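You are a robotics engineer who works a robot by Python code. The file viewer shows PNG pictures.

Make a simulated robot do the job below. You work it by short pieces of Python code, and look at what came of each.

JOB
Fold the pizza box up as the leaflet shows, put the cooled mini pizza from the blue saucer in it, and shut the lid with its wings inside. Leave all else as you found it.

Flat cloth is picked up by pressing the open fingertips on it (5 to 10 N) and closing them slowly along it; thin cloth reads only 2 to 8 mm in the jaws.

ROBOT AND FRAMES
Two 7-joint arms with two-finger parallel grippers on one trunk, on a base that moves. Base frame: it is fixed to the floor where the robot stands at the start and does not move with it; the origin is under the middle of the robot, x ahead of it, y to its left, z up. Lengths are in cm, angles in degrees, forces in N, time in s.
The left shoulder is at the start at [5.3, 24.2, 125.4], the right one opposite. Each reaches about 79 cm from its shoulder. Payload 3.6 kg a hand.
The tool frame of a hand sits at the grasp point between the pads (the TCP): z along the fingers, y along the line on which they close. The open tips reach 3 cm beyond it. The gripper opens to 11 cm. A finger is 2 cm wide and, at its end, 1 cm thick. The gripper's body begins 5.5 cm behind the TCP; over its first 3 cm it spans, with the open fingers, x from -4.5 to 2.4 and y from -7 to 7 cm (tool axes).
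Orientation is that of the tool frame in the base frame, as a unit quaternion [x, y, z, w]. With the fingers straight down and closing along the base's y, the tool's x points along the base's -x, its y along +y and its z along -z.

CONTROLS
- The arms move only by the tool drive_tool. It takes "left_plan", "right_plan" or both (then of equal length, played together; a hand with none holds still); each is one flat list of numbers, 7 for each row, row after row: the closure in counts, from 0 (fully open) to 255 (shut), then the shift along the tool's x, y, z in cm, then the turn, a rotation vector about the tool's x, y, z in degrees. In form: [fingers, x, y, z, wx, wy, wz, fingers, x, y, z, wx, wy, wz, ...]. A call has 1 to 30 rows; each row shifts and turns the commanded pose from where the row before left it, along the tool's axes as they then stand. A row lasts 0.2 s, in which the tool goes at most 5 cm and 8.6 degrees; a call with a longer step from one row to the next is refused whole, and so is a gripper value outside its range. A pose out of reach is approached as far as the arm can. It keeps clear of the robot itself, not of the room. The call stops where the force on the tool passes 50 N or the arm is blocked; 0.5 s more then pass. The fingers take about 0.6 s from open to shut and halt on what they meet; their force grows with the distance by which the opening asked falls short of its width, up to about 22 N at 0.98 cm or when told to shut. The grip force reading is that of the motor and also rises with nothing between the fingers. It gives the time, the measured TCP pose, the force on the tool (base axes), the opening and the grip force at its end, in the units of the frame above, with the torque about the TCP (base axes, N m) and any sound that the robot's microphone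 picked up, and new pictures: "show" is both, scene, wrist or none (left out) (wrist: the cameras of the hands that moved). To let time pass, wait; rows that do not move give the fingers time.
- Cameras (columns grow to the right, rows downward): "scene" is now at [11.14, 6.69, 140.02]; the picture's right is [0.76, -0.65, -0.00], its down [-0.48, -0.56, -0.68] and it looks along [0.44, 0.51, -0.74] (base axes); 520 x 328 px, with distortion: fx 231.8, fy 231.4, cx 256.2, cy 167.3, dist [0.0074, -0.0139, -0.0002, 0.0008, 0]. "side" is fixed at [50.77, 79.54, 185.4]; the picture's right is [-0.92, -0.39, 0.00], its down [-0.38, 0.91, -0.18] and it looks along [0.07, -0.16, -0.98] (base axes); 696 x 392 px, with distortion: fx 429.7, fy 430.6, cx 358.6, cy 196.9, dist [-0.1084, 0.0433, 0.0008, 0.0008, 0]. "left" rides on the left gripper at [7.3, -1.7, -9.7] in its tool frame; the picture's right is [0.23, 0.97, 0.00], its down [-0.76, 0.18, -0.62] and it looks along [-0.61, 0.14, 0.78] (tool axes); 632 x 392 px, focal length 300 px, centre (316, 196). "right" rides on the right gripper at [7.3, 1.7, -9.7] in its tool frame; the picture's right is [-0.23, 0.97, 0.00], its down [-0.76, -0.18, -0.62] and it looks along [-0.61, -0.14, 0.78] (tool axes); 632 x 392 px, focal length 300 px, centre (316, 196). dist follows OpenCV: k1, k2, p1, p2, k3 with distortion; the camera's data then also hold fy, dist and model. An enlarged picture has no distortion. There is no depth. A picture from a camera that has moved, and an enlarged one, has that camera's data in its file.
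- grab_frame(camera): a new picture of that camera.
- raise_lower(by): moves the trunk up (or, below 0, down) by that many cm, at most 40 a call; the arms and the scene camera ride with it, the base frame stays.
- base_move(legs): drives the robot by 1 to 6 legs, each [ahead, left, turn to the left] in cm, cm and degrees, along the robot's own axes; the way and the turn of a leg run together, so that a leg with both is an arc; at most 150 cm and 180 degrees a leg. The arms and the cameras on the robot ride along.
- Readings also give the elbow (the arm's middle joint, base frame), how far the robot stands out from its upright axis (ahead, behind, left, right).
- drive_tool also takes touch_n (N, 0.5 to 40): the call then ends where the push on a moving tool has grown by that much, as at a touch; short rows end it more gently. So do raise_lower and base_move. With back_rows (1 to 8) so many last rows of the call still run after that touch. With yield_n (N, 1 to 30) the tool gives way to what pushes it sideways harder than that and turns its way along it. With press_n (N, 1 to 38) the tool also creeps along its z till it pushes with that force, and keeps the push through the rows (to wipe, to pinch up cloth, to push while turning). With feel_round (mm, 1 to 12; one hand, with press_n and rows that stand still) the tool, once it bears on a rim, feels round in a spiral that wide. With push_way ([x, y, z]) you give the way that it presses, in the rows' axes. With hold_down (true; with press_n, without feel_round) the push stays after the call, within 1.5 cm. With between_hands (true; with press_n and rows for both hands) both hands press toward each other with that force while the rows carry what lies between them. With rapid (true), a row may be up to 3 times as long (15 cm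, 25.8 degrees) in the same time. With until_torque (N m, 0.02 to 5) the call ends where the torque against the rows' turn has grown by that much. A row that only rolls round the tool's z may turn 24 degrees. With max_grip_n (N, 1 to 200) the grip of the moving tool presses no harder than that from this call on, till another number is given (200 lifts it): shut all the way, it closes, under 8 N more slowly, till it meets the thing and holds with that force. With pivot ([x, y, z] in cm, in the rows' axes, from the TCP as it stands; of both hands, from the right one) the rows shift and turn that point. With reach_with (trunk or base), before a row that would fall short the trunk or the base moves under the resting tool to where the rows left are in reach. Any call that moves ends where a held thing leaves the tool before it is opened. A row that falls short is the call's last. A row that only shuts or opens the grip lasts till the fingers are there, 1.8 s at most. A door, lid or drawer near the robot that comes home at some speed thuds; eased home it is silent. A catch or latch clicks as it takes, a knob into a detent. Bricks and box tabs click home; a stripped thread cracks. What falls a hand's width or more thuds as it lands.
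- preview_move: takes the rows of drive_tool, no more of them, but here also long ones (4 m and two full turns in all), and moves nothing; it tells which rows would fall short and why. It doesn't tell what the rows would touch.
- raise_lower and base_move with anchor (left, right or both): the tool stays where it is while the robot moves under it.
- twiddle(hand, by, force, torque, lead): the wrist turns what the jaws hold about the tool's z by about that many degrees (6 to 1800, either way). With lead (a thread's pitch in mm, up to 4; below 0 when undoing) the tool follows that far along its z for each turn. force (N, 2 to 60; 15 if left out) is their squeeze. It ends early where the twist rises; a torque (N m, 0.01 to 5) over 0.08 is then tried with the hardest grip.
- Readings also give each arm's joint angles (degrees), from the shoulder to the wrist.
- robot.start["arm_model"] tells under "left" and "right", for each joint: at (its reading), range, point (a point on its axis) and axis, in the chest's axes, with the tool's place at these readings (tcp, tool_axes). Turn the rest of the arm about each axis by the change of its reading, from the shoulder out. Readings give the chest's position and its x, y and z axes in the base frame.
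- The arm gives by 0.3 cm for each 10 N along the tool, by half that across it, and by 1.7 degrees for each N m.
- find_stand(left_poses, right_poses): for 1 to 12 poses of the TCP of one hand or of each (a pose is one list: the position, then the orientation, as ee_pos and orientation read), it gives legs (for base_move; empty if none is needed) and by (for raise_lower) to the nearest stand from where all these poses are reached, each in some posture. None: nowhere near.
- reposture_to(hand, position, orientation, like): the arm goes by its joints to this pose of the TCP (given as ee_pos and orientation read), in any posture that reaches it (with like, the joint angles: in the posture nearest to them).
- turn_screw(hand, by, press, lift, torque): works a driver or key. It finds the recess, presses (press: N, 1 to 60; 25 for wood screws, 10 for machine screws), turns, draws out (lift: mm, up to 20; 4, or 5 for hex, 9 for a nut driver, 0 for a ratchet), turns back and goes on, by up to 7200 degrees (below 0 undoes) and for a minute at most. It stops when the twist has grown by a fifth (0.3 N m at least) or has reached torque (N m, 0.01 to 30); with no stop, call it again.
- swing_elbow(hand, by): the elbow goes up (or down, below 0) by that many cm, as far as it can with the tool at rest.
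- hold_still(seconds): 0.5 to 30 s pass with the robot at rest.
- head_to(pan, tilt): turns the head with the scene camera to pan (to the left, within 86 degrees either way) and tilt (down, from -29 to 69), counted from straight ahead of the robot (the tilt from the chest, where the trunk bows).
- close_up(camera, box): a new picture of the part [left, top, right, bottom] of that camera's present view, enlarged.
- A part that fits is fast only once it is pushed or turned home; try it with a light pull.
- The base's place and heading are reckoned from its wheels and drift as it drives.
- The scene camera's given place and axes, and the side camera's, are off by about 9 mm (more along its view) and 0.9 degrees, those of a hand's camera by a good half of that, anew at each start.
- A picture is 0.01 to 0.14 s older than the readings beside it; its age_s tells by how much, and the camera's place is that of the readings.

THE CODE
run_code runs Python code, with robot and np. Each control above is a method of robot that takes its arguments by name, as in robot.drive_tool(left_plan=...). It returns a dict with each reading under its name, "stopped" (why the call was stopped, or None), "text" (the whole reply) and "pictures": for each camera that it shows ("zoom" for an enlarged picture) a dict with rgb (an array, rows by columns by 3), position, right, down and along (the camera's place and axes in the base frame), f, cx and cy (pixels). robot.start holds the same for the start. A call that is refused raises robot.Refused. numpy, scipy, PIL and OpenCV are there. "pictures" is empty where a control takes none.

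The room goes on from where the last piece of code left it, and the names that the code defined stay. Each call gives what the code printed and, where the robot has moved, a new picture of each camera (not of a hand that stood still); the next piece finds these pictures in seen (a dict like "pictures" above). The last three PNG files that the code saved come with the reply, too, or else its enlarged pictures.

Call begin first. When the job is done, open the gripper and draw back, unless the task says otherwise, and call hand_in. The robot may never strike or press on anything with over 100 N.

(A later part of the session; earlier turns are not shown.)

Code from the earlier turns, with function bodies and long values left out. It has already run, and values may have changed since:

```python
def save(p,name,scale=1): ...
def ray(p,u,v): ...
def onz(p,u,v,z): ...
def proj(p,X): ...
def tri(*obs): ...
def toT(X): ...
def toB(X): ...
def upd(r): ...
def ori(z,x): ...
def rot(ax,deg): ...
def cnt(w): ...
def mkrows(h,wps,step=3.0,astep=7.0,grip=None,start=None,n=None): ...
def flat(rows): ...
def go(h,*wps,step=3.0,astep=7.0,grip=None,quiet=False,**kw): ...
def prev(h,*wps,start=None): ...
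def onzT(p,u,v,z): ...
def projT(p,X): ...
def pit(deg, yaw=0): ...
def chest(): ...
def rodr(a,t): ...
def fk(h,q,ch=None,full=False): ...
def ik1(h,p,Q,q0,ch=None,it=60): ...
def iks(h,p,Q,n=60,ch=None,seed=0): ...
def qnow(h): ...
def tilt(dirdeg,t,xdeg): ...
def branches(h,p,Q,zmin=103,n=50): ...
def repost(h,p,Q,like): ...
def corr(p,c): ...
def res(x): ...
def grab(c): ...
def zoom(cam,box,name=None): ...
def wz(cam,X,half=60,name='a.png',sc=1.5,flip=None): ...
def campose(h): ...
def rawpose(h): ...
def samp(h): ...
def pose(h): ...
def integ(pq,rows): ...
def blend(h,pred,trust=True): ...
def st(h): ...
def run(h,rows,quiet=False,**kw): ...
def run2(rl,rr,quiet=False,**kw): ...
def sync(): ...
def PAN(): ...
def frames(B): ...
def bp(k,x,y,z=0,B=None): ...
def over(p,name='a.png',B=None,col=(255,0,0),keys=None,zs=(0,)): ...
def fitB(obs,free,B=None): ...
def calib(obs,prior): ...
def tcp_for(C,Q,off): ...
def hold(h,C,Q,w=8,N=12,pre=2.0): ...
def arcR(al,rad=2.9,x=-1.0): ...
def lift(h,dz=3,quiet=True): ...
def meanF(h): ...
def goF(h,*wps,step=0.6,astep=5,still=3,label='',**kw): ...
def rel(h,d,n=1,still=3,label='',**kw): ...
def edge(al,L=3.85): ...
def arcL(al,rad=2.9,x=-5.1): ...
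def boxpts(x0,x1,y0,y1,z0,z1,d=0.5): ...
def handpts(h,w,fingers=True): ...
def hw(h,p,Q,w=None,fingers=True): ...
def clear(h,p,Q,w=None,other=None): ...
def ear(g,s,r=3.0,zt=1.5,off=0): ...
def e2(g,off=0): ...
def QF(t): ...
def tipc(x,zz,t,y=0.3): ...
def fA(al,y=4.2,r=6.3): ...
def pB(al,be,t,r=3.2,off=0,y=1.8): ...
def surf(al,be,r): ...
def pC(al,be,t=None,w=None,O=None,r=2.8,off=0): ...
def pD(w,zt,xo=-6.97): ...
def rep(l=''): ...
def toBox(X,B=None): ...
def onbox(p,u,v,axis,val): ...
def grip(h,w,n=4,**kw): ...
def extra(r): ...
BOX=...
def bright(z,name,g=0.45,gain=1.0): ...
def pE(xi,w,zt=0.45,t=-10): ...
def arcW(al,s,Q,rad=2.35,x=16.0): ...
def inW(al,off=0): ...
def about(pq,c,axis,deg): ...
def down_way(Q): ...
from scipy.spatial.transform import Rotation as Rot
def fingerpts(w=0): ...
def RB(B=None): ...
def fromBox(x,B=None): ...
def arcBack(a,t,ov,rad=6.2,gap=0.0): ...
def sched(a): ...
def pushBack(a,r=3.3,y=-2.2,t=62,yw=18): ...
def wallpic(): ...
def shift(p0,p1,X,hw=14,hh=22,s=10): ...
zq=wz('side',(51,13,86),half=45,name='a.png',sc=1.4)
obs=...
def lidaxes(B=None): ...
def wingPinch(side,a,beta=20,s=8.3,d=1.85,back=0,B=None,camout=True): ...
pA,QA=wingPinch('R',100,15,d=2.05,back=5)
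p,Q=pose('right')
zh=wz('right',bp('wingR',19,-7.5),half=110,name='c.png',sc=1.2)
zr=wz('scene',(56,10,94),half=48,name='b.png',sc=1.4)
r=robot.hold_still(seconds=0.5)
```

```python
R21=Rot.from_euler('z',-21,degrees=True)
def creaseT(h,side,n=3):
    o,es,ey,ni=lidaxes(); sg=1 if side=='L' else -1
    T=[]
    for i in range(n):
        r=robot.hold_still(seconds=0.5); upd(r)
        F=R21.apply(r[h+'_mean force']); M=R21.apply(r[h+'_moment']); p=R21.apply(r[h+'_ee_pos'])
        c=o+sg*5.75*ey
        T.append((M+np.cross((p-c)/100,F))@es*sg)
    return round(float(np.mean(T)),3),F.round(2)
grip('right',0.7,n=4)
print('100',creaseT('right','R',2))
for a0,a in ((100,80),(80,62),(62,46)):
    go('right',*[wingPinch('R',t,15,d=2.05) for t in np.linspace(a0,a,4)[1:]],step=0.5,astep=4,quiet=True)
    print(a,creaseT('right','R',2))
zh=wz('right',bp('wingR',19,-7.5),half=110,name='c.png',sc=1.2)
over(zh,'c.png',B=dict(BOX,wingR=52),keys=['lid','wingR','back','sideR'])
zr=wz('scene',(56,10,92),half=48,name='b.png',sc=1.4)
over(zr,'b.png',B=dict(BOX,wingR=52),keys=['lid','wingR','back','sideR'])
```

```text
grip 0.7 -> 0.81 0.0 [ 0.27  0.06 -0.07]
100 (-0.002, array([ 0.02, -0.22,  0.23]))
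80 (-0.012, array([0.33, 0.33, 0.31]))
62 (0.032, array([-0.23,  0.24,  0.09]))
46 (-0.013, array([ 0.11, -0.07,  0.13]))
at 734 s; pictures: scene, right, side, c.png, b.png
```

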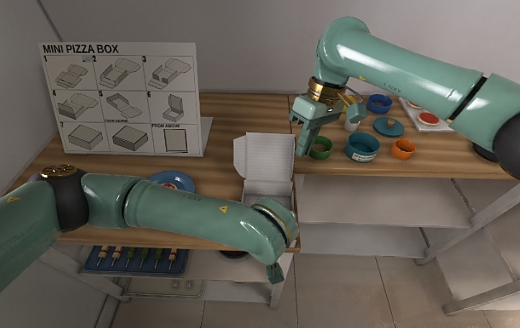

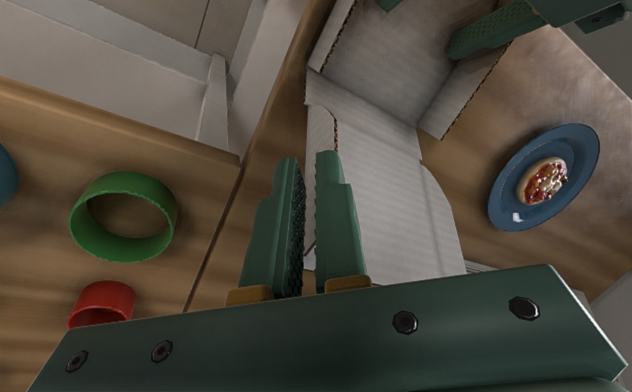

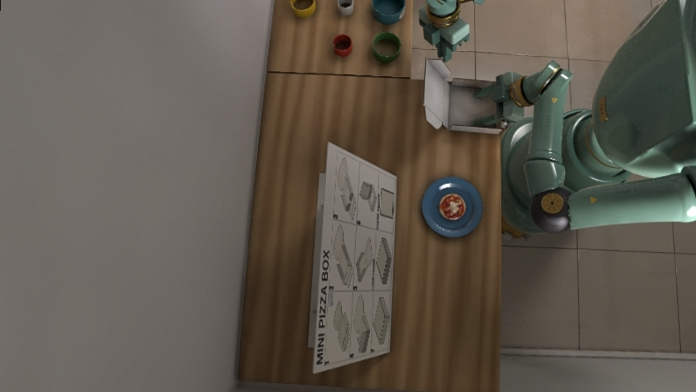

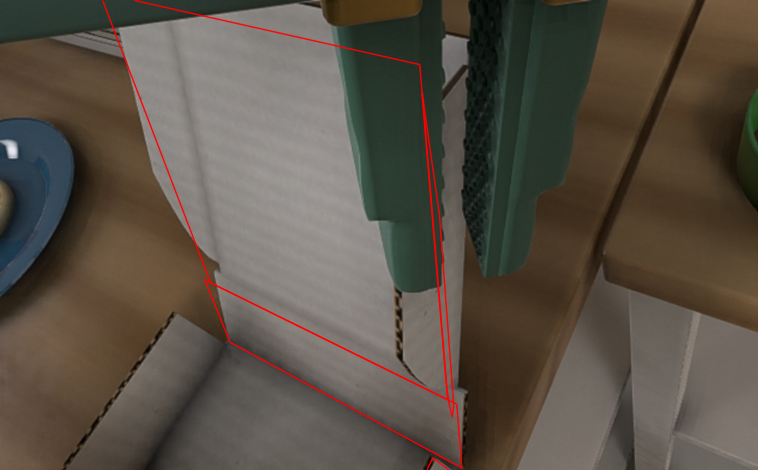

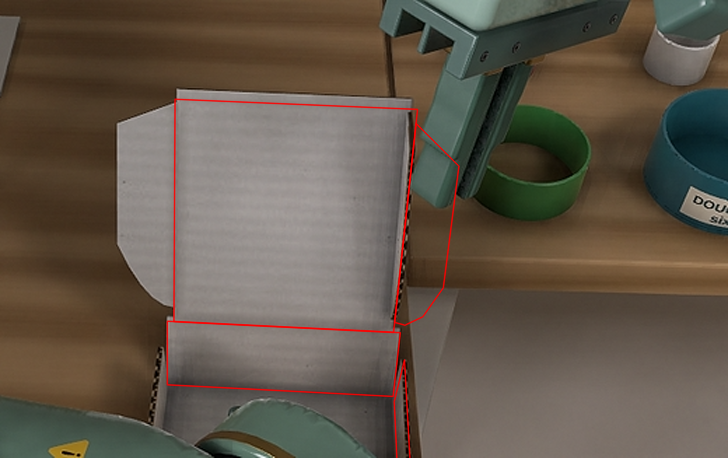

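```python
go('right',wingPinch('R',46,15,d=3.0,back=1),wingPinch('R',46,15,d=3.0,back=6),step=1.0,quiet=True)
go('right',wingPinch('R',100,15,d=2.05,back=6)+(cnt(2.4),),step=1.0)
zh=wz('right',bp('lid',17,-1),half=130,name='c.png',sc=1.3)
zr=wz('scene',(56,13,90),half=48,name='b.png',sc=1.4)
zq=wz('side',(53,13,86),half=45,name='a.png',sc=1.4)
```

```text
r t=737.9 p=[ 58.77   8.35 101.4 ] cmd=[ 58.68   8.29 101.39] z=[-0.14 -0.04 -0.99] x=[-0.97  0.2   0.13] F=[ 0.73 -0.06 -0.4 ] w=2.4 gf=0.1
at 738 s; pictures: scene, right, side, c.png, b.png, a.png
```

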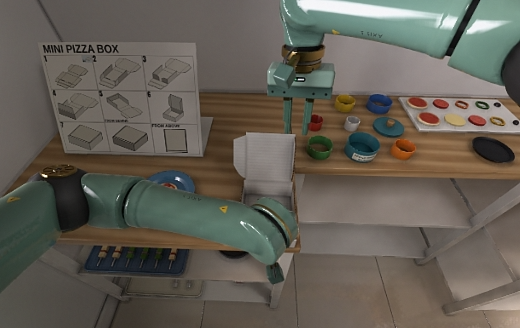

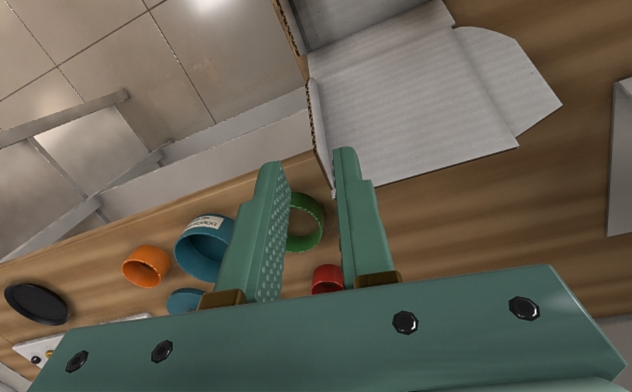

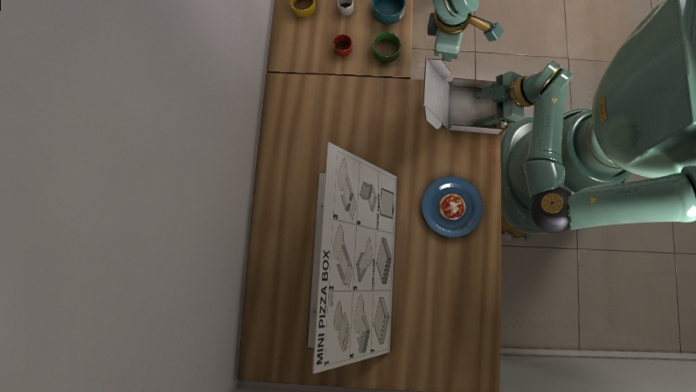

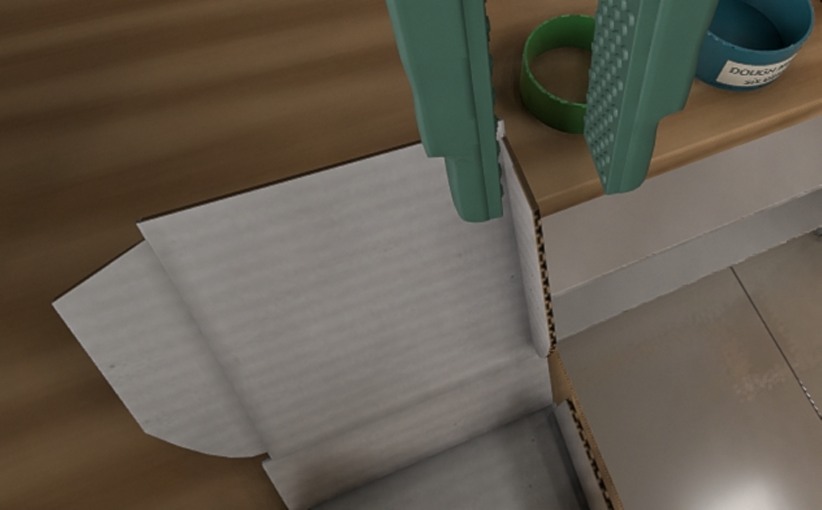

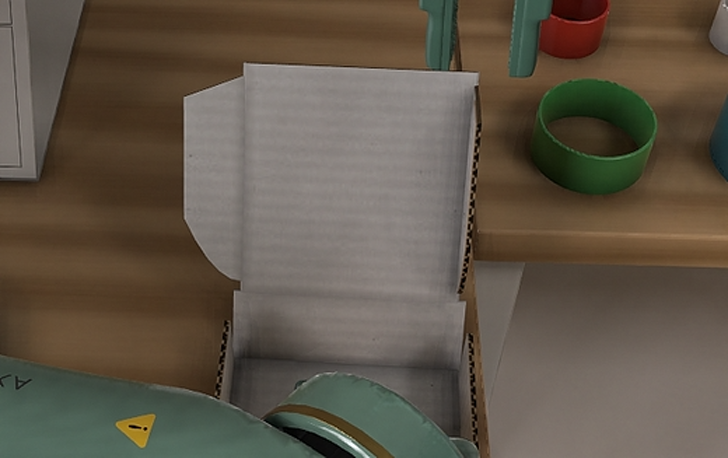

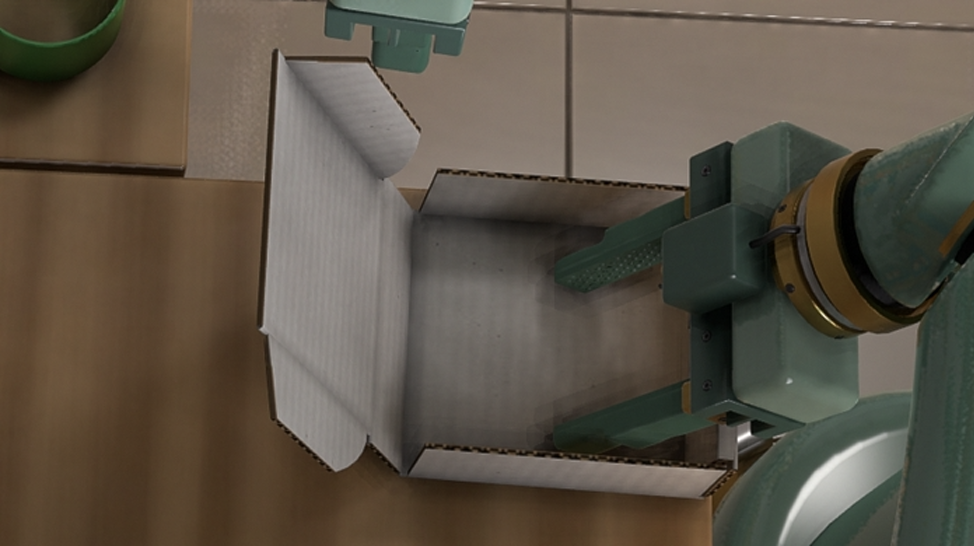

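```python
obs=[(zq,'sideL',(6.27,10,-0.15),(427,446)),(zq,'sideR',(6.27,-10,-0.15),(439,170)),(zq,'lid',(22.8,5.75,-0.15),(261,328)),(zq,'lid',(22.8,-5.75,-0.15),(276,50)),(zq,'base',(6.6,6.15,-0.15),(405,475)),(zq,'sideL',(-6.43,10,-0.15),(730,466)),(zq,'wingR',(20.95,-8.75,-0.15),(367,59)),(zq,'back',(10.6,6.1,-0.15),(367,440)),
(zr,'back',(10.6,6.1),(234,290)),(zr,'back',(10.6,-6.1),(466,302)),(zr,'lid',(22.8,-5.75),(479,73)),(zr,'lid',(22.8,5.75),(243,64)),(zr,'sideR',(6.27,-10,-0.15),(471,334)),(zr,'sideL',(6.27,10,-0.15),(226,321)),(zr,'wingR',(20.95,-8.75,-0.15),(479,122)),(zr,'wingL',(20.95,8.75),(184,97)),
(zh,'lid',(22.8,5.75),(138,223)),(zh,'wingL',(20.95,8.75),(53,304)),(zh,'back',(10.6,6.1),(262,463)),(zh,'wingR',(20.95,-8.75,-0.15),(538,212)),(zh,'sideR',(6.27,-10,-0.15),(568,401))]
BOX.update(fitB(obs,['u','v','yaw','back','lid','wingR']))
over(zh,'c.png',keys=['lid','wingR','wingL','back','sideR'])
```

```text
{'u': 48.07, 'v': 13.7, 'yaw': -1.61, 'back': 58.6, 'lid': 1.52, 'wingR': 94.39} res [ 4.  1.  3. -4.  2.  1.  2.  1. -1. -2.  2.  2.  4.  1.  2.  2.  1. -0.
 -1. -1.  0. -1.  3. -2.  2.  0.  0.  0.  2.  1.  1. -1. -4. -2. -3. -3.
 -0. -2. -2. -5.  4. -3.]
at 738 s; pictures: c.png
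```

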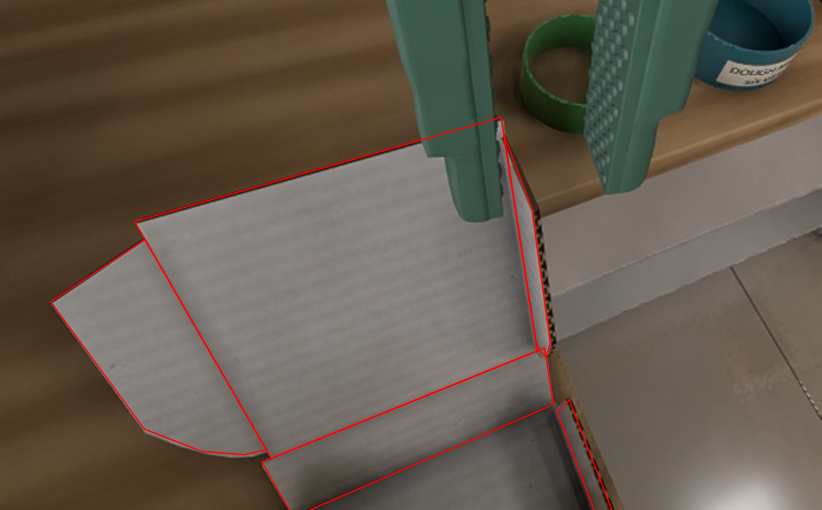

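```python
bt=22
W=[wingPinch('R',94,bt,d=1.95,s=8.2,back=5),wingPinch('R',94,bt,d=1.95,s=8.2)]
prev('right',*W,*[wingPinch('R',a,bt,d=1.95,s=8.2) for a in (80,65,50,40)])
go('right',W[0],step=1.0,quiet=True)
go('right',W[1],step=0.6,touch_n=4)
grip('right',0.9,n=3)
grip('right',0,n=5)
print('94',creaseT('right','R',2))
for a0,a in ((94,80),(80,65),(65,50)):
    go('right',*[wingPinch('R',t,bt,d=1.95,s=8.2) for t in np.linspace(a0,a,4)[1:]],step=0.5,astep=4,quiet=True)
    print(a,creaseT('right','R',2))
zh=wz('right',bp('wingR',19,-7.5),half=110,name='c.png',sc=1.2)
over(zh,'c.png',B=dict(BOX,wingR=50),keys=['lid','wingR','back','sideR'])
zr=wz('scene',(56,10,92),half=48,name='b.png',sc=1.4)
over(zr,'b.png',B=dict(BOX,wingR=50),keys=['lid','wingR','back','sideR'])
```

```text
every row is in reach
r t=741.4 p=[59.46  7.73 94.81] cmd=[59.41  7.7  94.8 ] z=[-0.14 -0.02 -0.99] x=[-0.99  0.09  0.14] F=[-0.02  0.22  0.1 ] w=2.4 gf=0.1 
grip 0.9 -> 0.99 0.1 [0.35 0.28 0.17]
grip 0 -> 0.21 22.1 [-0.19  1.55  0.22]
94 (-0.014, array([-0.63,  2.31,  0.13]))
80 (0.027, array([-0.26,  1.65,  0.07]))
65 (0.072, array([-0.89,  2.36,  0.22]))
50 (0.073, array([-0.15,  0.42,  0.01]))
at 752 s; pictures: scene, right, side, c.png, b.png
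```

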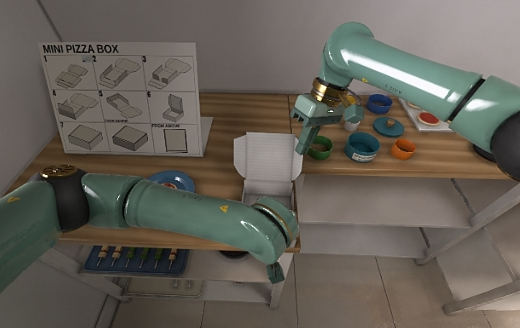

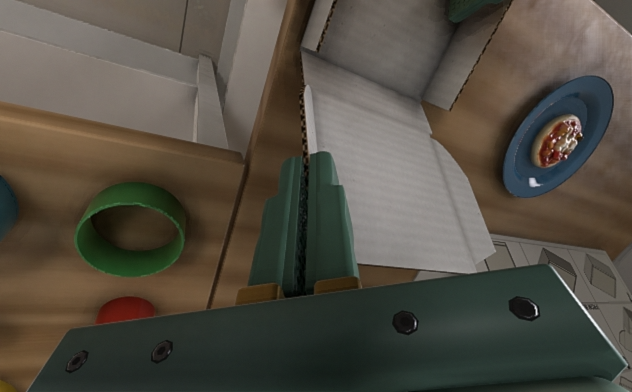

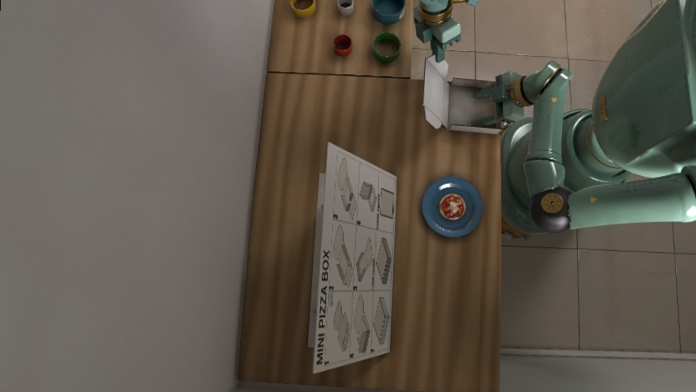

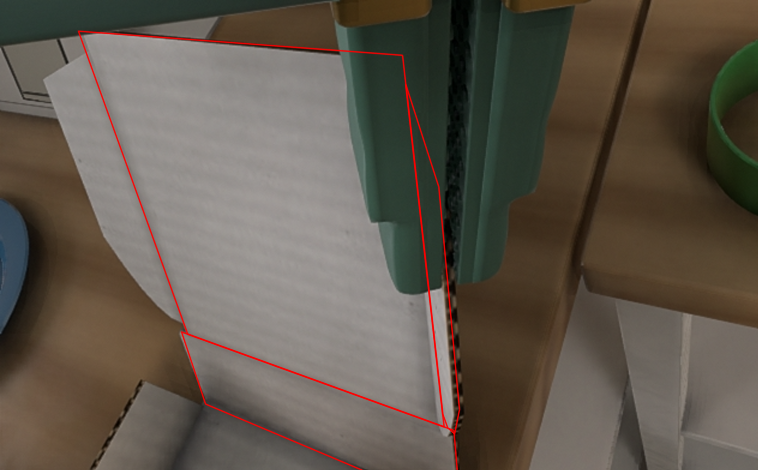

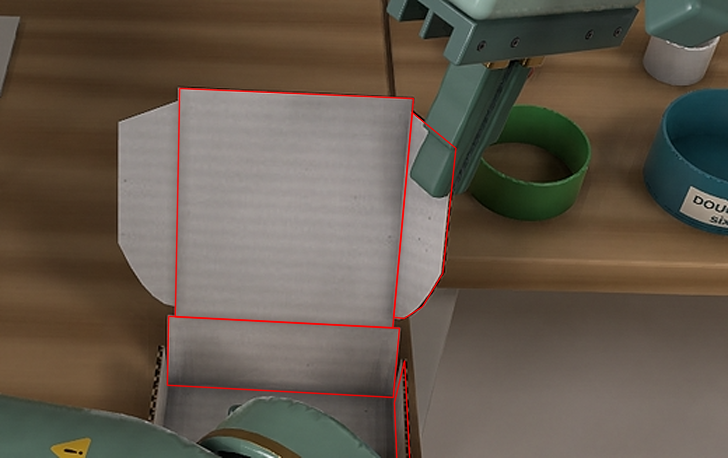

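```python
for a0,a in ((50,62),(62,75),(75,89),(89,80),(80,68)):
    go('right',*[wingPinch('R',t,bt,d=1.95,s=8.2) for t in np.linspace(a0,a,3)[1:]],step=0.5,astep=4,quiet=True)
    print(a,creaseT('right','R',4))
grip('right',2.2,n=4)
go('right',wingPinch('R',68,bt,d=1.95,s=8.2,back=6),step=1.0)
zh=wz('right',bp('lid',17,-3),half=130,name='c.png',sc=1.3)
zr=wz('scene',(56,13,90),half=48,name='b.png',sc=1.4)
over(zr,'b.png',B=dict(BOX,wingR=68),keys=['lid','wingR','back','sideR'])
over(zh,'c.png',B=dict(BOX,wingR=68),keys=['lid','wingR','back','sideR'])
```

```text
62 (0.046, array([-1.71,  2.81,  0.39]))
75 (-0.027, array([-0.17,  2.57,  0.08]))
89 (-0.01, array([-1.68,  4.05,  0.01]))
80 (-0.008, array([-1.24,  2.95,  0.07]))
68 (0.056, array([-1.99,  3.26, -0.6 ]))
grip 2.2 -> 2.25 0.1 [-0.54  0.33 -0.51]
r t=771.7 p=[ 60.61   5.24 100.58] cmd=[ 60.56   5.41 100.53] z=[-0.15  0.14 -0.98] x=[-0.94 -0.32  0.1 ] F=[ 0.85 -0.01  0.2 ] w=2.25 gf=0.0
at 772 s; pictures: scene, right, side, b.png, c.png
```

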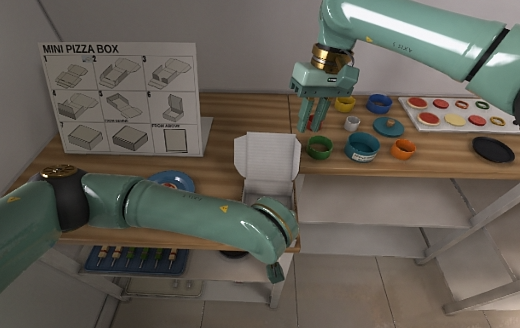

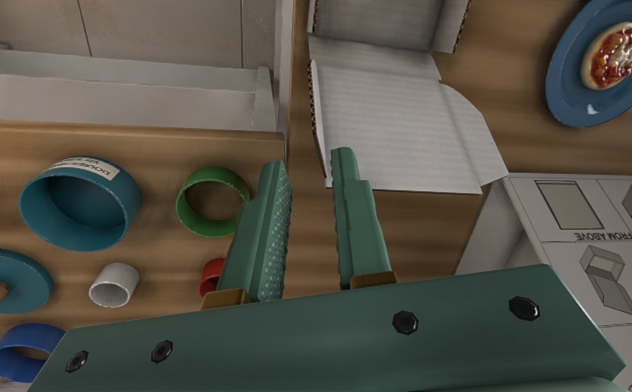

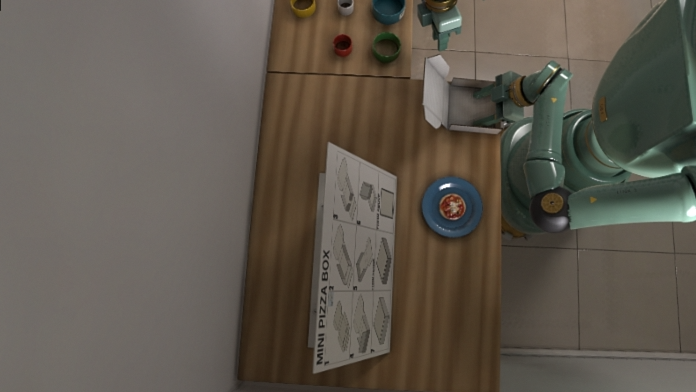

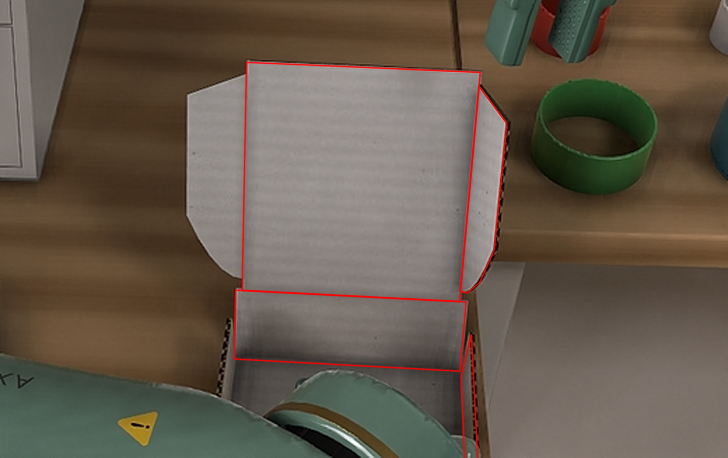

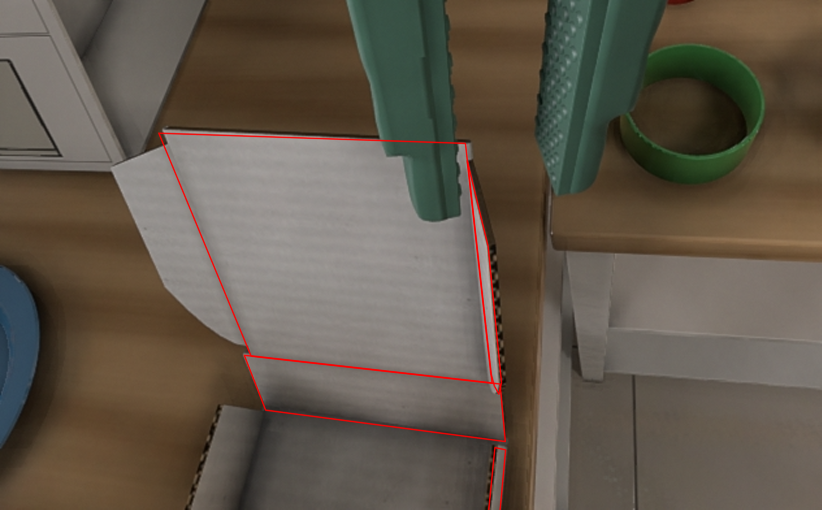

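```python
BOX.update(wingR=68,wingL=0,v=13.6)
sync()
btL=58
WL=[wingPinch('L',0,btL,d=1.35,s=7.8,back=4)]+[wingPinch('L',a,btL,d=1.35,s=7.8) for a in (0,30,60,92)]
QRh=tilt(90+BOX['yaw'],30,-90+BOX['yaw']); CR=bp('base',-1.5,-1.5); pR=tcp_for(CR,QRh,(1,0,3))
print([w[0].round(1) for w in WL])
print([clear('left',*w,2,other=(pR,QRh,5)) for w in WL])
pl,Ql=pose('left')
up=(pl+np.array([-1,0,9]),Ql)
mid=(np.array([50,30,99.]),pit(60,-35))
prev('left',up,mid,(WL[0][0]+[0,2,2],WL[0][1]),*WL)
prev('right',(pR+[0,-2,12],QRh),(pR,QRh))
```

```text
[array([63. , 26.2, 93.6]), array([61.8, 22.9, 91.8]), array([60.1, 22.5, 92.8]), array([58.8, 21.1, 93.5]), array([58.2, 19.1, 93.8])]
[(15.2, 90.4), (11.4, 88.5), (10.4, 92.0), (9.2, 95.1), (5.3, 97.0)]
every row is in reach
every row is in reach
at 772 s; pictures: scene, side
```

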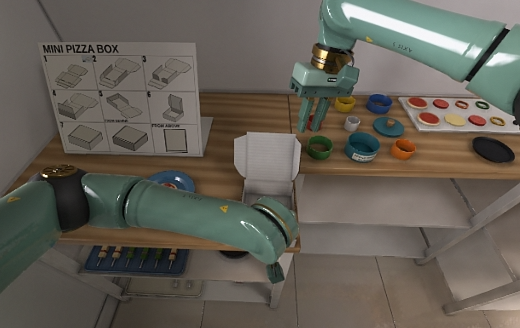

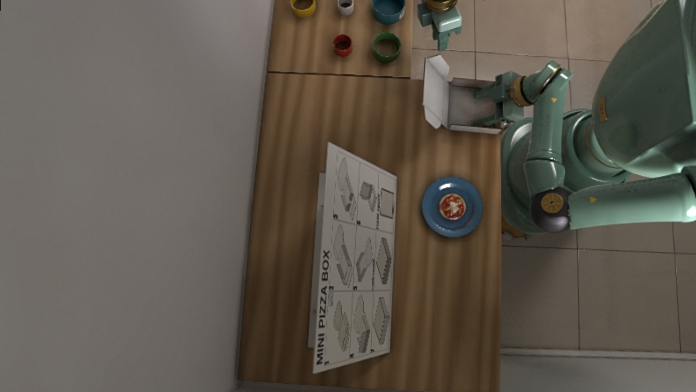

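```python
go('left',(pl+np.array([0,0,1.0]),Ql),step=0.3,quiet=True)
go('left',up,mid+(cnt(2.4),),step=2.0,quiet=True)
go('left',(WL[0][0]+[0,2,2],WL[0][1]),step=1.5,astep=6,quiet=True)
go('left',WL[0],step=1.0)
p,Q=pose('right')
go('right',(np.array([52,4,101.]),Q,cnt(5)),(pR+[0,-1,11],QRh),step=2.0,quiet=True)
go('right',(pR+[0,0,2.5],QRh),step=1.2,touch_n=4)
r=hold('right',CR,QRh,w=5,N=14)
zl=wz('left',bp('wingL',18,7),half=120,name='c.png',sc=1.3)
over(zl,'c.png',keys=['lid','wingL','back','sideL'])
zq=wz('side',(55,17,88),half=60,name='a.png',sc=1.3)
over(zq,'a.png',keys=['lid','wingL','wingR','back','sideL','sideR'])
```

```text
l t=780.7 p=[62.86 26.35 93.85] cmd=[62.95 26.26 93.7 ] z=[-0.29 -0.84 -0.46] x=[-0.41  0.54 -0.73] F=[0.1  0.82 1.1 ] w=2.4 gf=0.1 
r t=789.0 p=[46.6  11.72 86.  ] cmd=[46.53 11.56 85.95] z=[ 0.01  0.5  -0.87] x=[-0.03 -0.87 -0.5 ] F=[-0.47  0.18  0.3 ] w=5.01 gf=0.1 
   >> stopped in row 7 (right hand): the force on the tool changed by as much as was asked; the commanded pose now lies on the row's line, as far along as the tool got
r t=793.7 p=[46.4  11.76 83.32] cmd=[46.4 11.8 83. ] z=[ 0.01  0.5  -0.86] x=[-0.03 -0.86 -0.5 ] F=[ 0.04 -1.84 16.  ] w=5.01 gf=0.1
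at 794 s; pictures: scene, right, left, side, c.png, a.png
```

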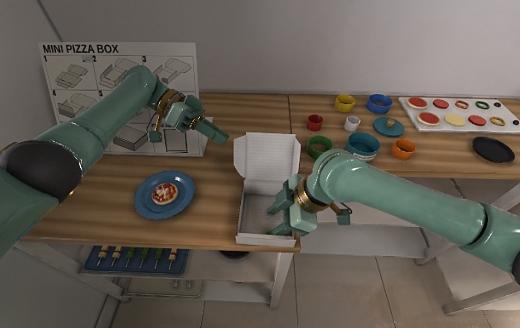

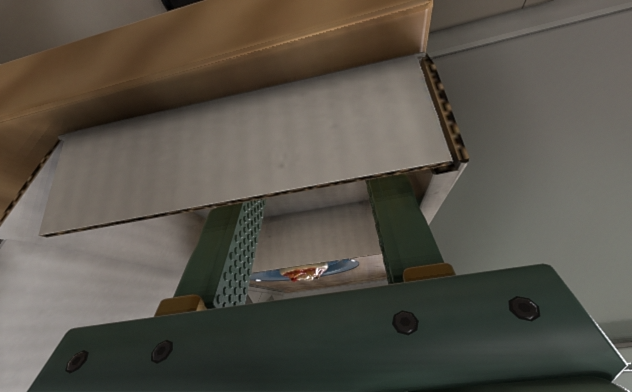

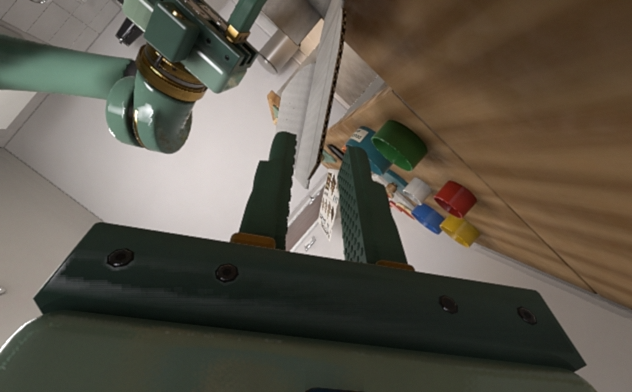

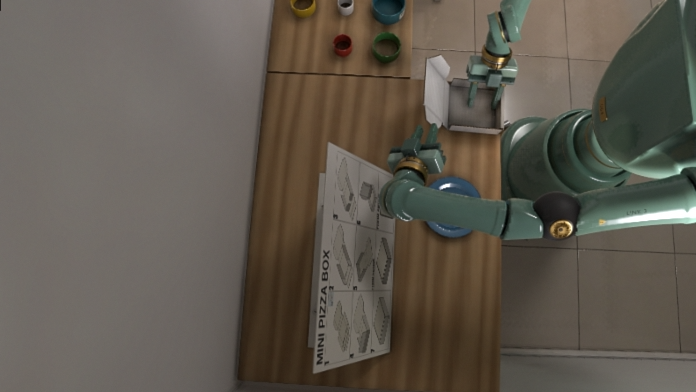

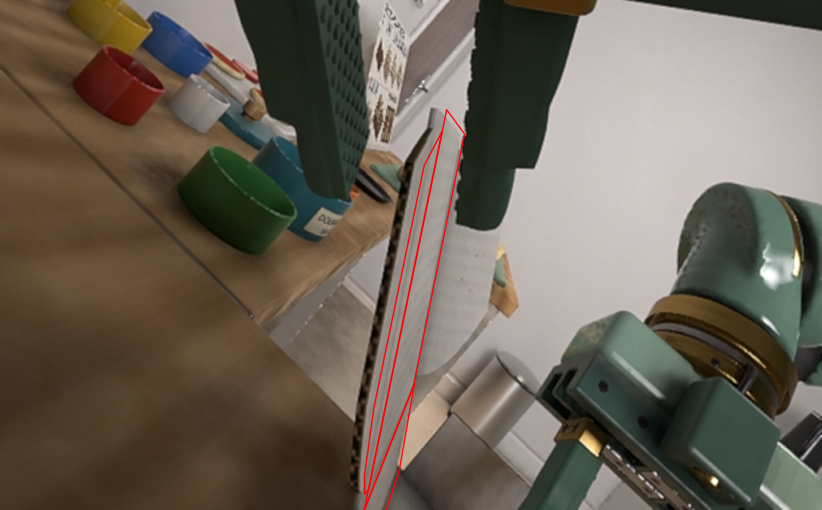

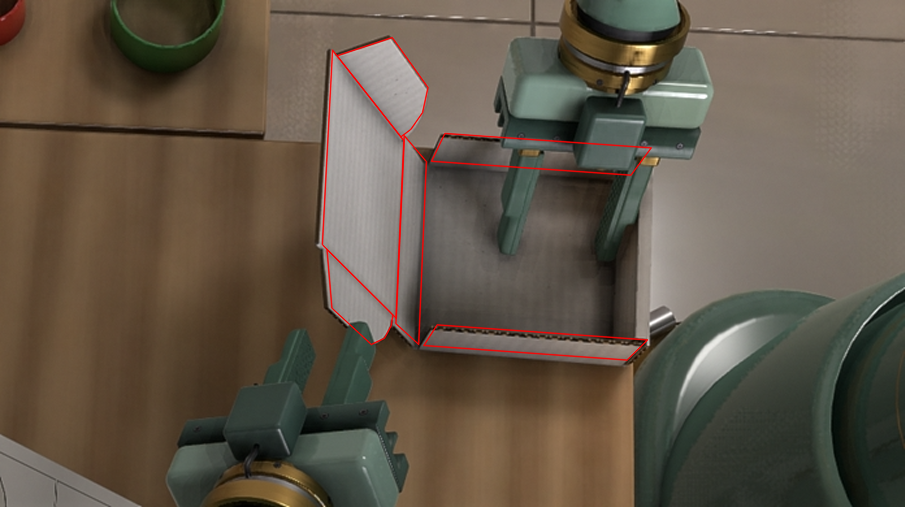

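```python
def WLp(a,back=0): return wingPinch('L',a,btL,d=1.35,s=7.8,back=back)
go('left',WLp(0),step=0.6,touch_n=4)
grip('left',0.9,n=3)
grip('left',0,n=5)
print('0',creaseT('left','L',2))
for a0,a in ((0,30),(30,60),(60,93)):
    go('left',*[WLp(t) for t in np.linspace(a0,a,7)[1:]],step=0.6,astep=5,quiet=True)
    print(a,creaseT('left','L',2),meanF('right'))
zl=wz('left',bp('wingL',18,7,0,dict(BOX,wingL=92)),half=120,name='c.png',sc=1.3)
over(zl,'c.png',B=dict(BOX,wingL=93),keys=['lid','wingL','back','sideL'])
zr=wz('scene',(56,15,90),half=48,name='b.png',sc=1.4)
over(zr,'b.png',B=dict(BOX,wingL=93),keys=['lid','wingL','wingR','back','sideL'])
```

```text
l t=795.8 p=[61.78 23.   91.81] cmd=[61.81 22.9  91.81] z=[-0.29 -0.84 -0.46] x=[-0.41  0.54 -0.73] F=[-0.06  0.13  0.  ] w=2.4 gf=0.1 
grip 0.9 -> 0.85 0.1 [-0.14 -0.04  0.2 ]
grip 0 -> 0.2 22.3 [ 0.39 -0.33  0.34]
0 (-0.029, array([ 0.41, -0.45,  0.98]))
30 (-0.124, array([1.04, 1.93, 1.45])) [-0.28 -1.41 14.01]
60 (-0.108, array([0.43, 2.66, 0.03])) [ 0.43 -1.48 14.22]
93 (-0.119, array([1.82, 1.45, 2.89])) [ 0.51 -1.03 14.02]
at 809 s; pictures: scene, left, side, c.png, b.png
```

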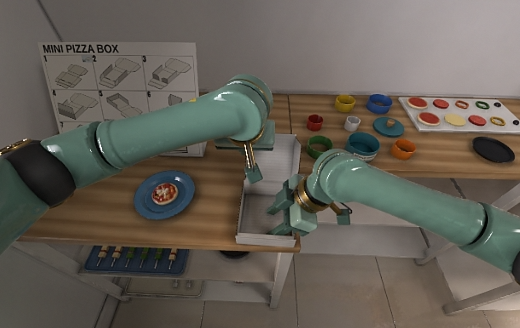

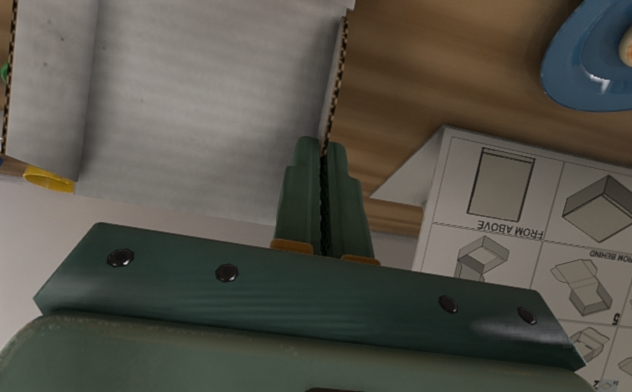

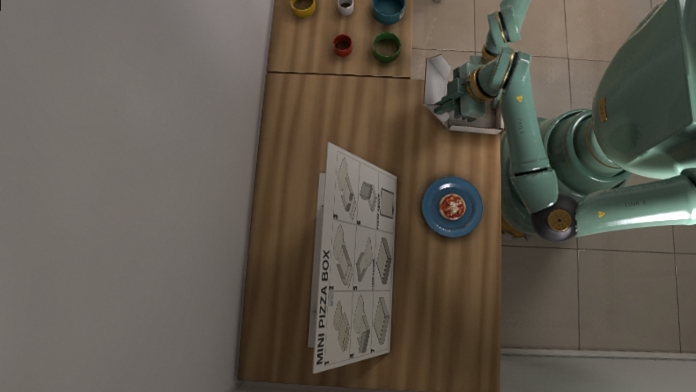

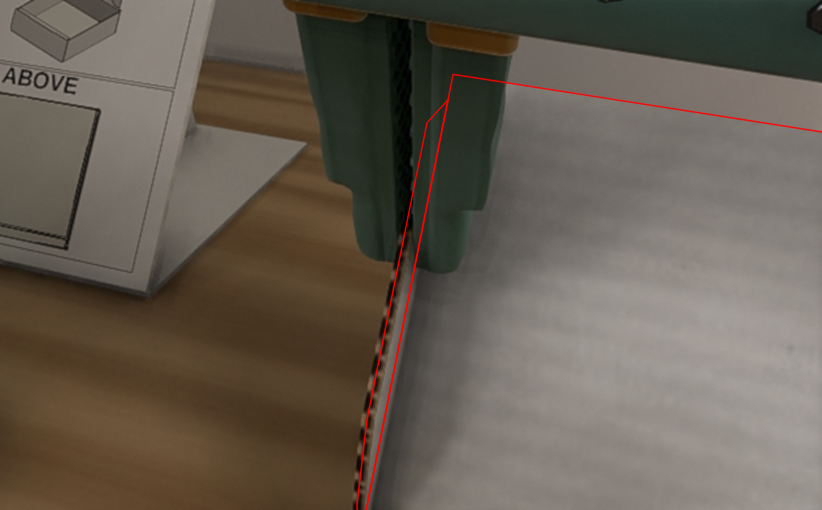

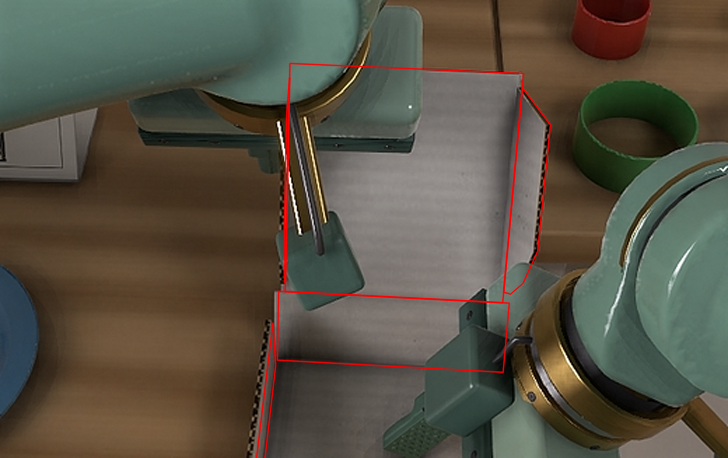

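```python
r=robot.hold_still(seconds=7); upd(r)
print(creaseT('left','L',3))
go('left',*[WLp(t) for t in (85,77,68)],step=0.6,astep=5,quiet=True)
print(creaseT('left','L',3))
grip('left',2.4,n=4)
go('left',WLp(68,back=5),step=1.0)
zl=wz('left',bp('lid',17,3),half=150,name='c.png',sc=1.3)
over(zl,'c.png',B=dict(BOX,wingL=68),keys=['lid','wingL','wingR','back','sideL'])
zp=wz('scene',(53.7,39.3,82),half=32,name='b.png',sc=1.4)
zs=wz('side',(53.7,39.3,82),half=35,name='a.png',sc=1.2)
```

```text
(-0.066, array([1.59, 1.23, 2.65]))
(0.024, array([2.36, 0.67, 4.16]))
grip 2.4 -> 2.4 0.0 [-0.07 -0.15  0.05]
l t=824.6 p=[56.28 22.29 97.83] cmd=[56.45 22.3  97.89] z=[ 0.41 -0.33 -0.85] x=[-0.84  0.22 -0.49] F=[-0.35 -0.08  0.7 ] w=2.4 gf=0.0
at 825 s; pictures: scene, left, side, c.png, b.png, a.png
```

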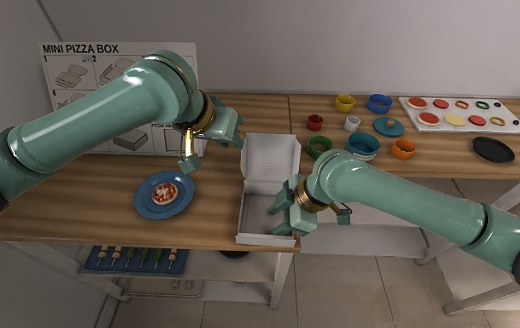

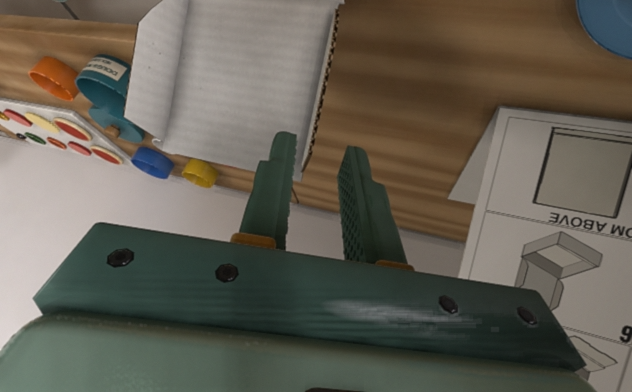

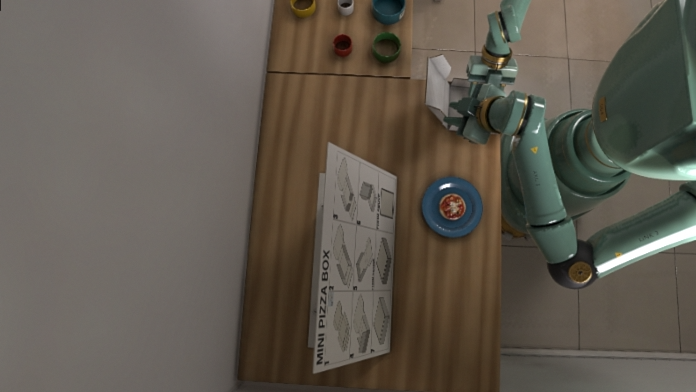

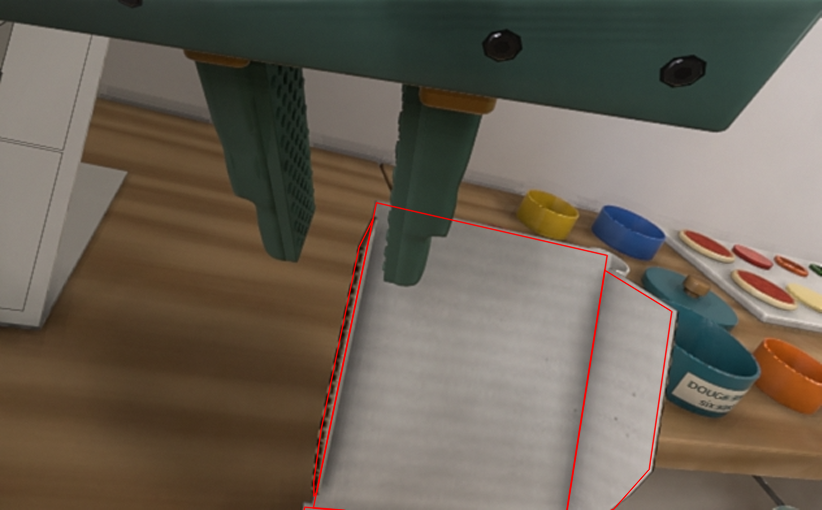

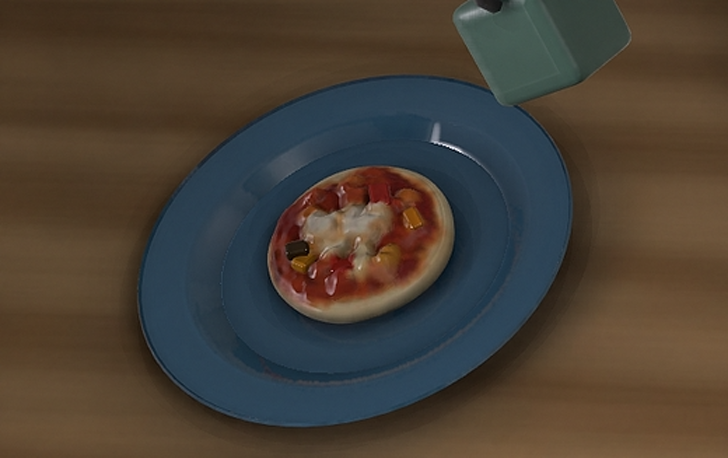

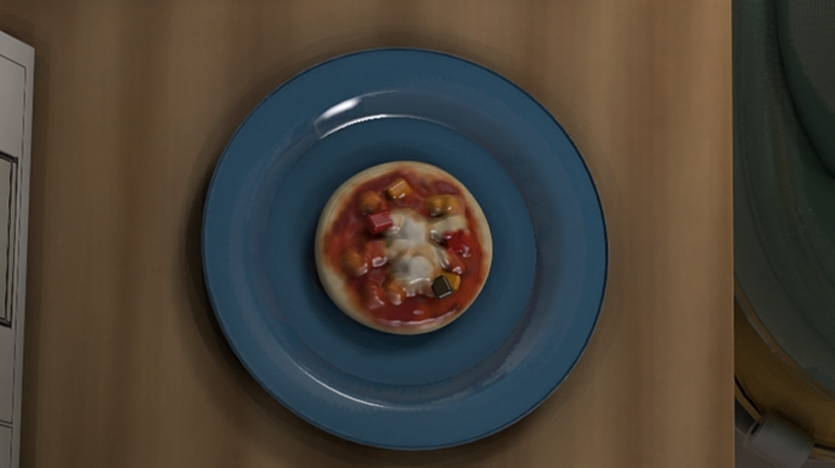

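```python
BOX.update(wingL=68)
for a,b in (((296,249),(442,286)),((381,190),(379,219)),((412,216),(398,187))):
    print(tri((zp,*a),(zs,*b)))
for z in (81.0,81.4,81.8):
    P=np.array([np.ravel(onzT(zs,u,v,z))[:3] for u,v in ((315,247),(493,247),(404,161),(404,334))])
    print(z,P.mean(0).round(2),np.linalg.norm(P[0]-P[1]).round(2),np.linalg.norm(P[2]-P[3]).round(2))
P=np.array([np.ravel(onzT(zs,u,v,80.6))[:3] for u,v in ((268,251),(538,251),(403,117),(403,386))]); print('floor',P.mean(0).round(2),np.linalg.norm(P[0]-P[1]).round(2))
QP=pit(90,0)
print(QP.as_matrix().round(2))
prev('left',(np.array([53.7,39.3,92.]),QP),(np.array([53.7,39.3,83.6]),QP),(np.array([53.7,39.3,92.]),QP),(np.array([47.6,13.7,92.]),QP),(np.array([47.6,13.7,83.5]),QP))
go('left',(np.array([54,33,98.]),pit(80,-10),cnt(8.0)),(np.array([53.7,39.3,90.]),QP),step=1.5)
zl=wz('left',(53.7,39.3,81.3),half=110,name='c.png',sc=1.3)
```

```text
(array([34.36, 57.41, 82.23]), [0.04, 0.04])
(array([37.44, 56.08, 82.5 ]), [0.01, 0.01])
(array([37.16, 54.62, 82.12]), [0.05, 0.05])
81.0 [53.82 39.68 81.  ] 6.59 6.48
81.4 [53.9  39.74 81.4 ] 6.56 6.45
81.8 [53.99 39.81 81.8 ] 6.54 6.43
floor [53.77 39.76 80.6 ] 10.03
[[-1.  0.  0.]
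 [ 0.  1.  0.]
 [-0.  0. -1.]]
every row is in reach
l t=828.0 p=[53.89 39.48 90.02] cmd=[53.75 39.35 90.  ] z=[ 0. -0. -1.] x=[-1. -0. -0.] F=[-0.82  0.1  -0.4 ] w=7.97 gf=0.0
at 828 s; pictures: scene, left, side, c.png
```

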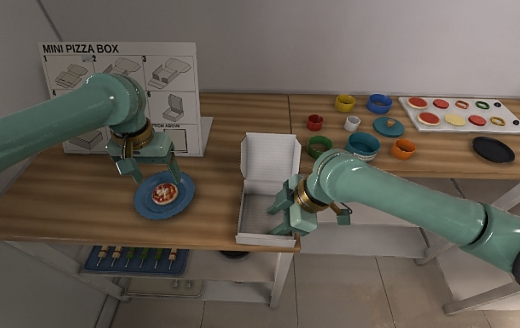

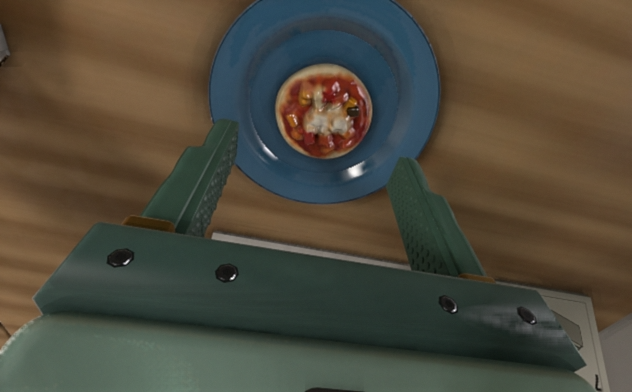

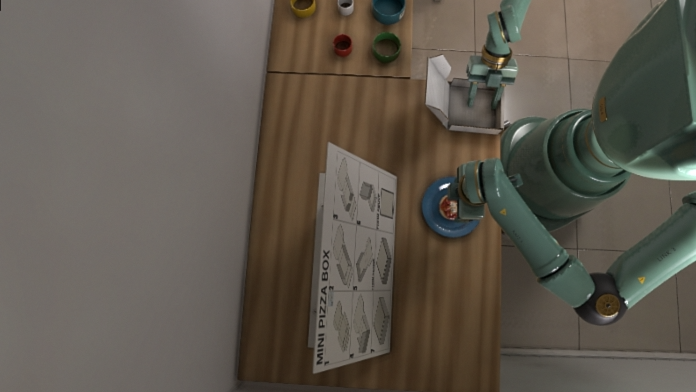

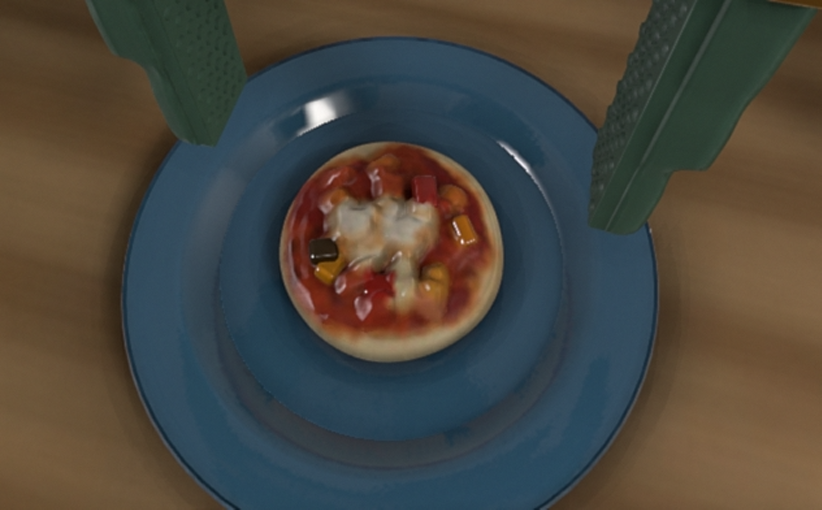

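```python
for z in (81.0,81.3):
    P=np.array([np.ravel(onzT(zl,u,v,z))[:3] for u,v in ((279,250),(503,250),(391,141),(391,362))])
    print(z,((P[2]+P[3])/2).round(2),np.linalg.norm(P[0]-P[1]).round(2),np.linalg.norm(P[2]-P[3]).round(2))
P=np.array([np.ravel(onzT(zl,u,v,80.6))[:3] for u,v in ((219,275),(565,275),(391,113),(391,441))]); print('floor',((P[2]+P[3])/2).round(2),np.linalg.norm(P[0]-P[1]).round(2))
print(tri((zl,323,249),(zp,296,249),(zs,442,286)))
P=np.array([np.ravel(onzT(zl,u,v,81.15))[:3] for u,v in ((391,141),(391,362))]); PZ=P.mean(0)
go('left',(np.array([PZ[0],PZ[1],85.6]),QP,cnt(7.6)),step=1.0)
zl=wz('left',(PZ[0],PZ[1],81.3),half=125,name='c.png',sc=1.3)
```

```text
81.0 [54.25 39.99 81.  ] 6.46 6.73
81.3 [54.12 39.96 81.3 ] 6.36 6.63
floor [54.05 39.95 80.6 ] 9.96
(array([34.43, 57.52, 82.37]), [0.25, 0.2, 0.1])
l t=829.4 p=[54.21 39.84 85.62] cmd=[54.19 39.94 85.6 ] z=[ 0.    0.01 -1.  ] x=[-1.  0. -0.] F=[-0.83 -0.22 -0.5 ] w=7.6 gf=0.1
at 829 s; pictures: scene, left, side, c.png
```

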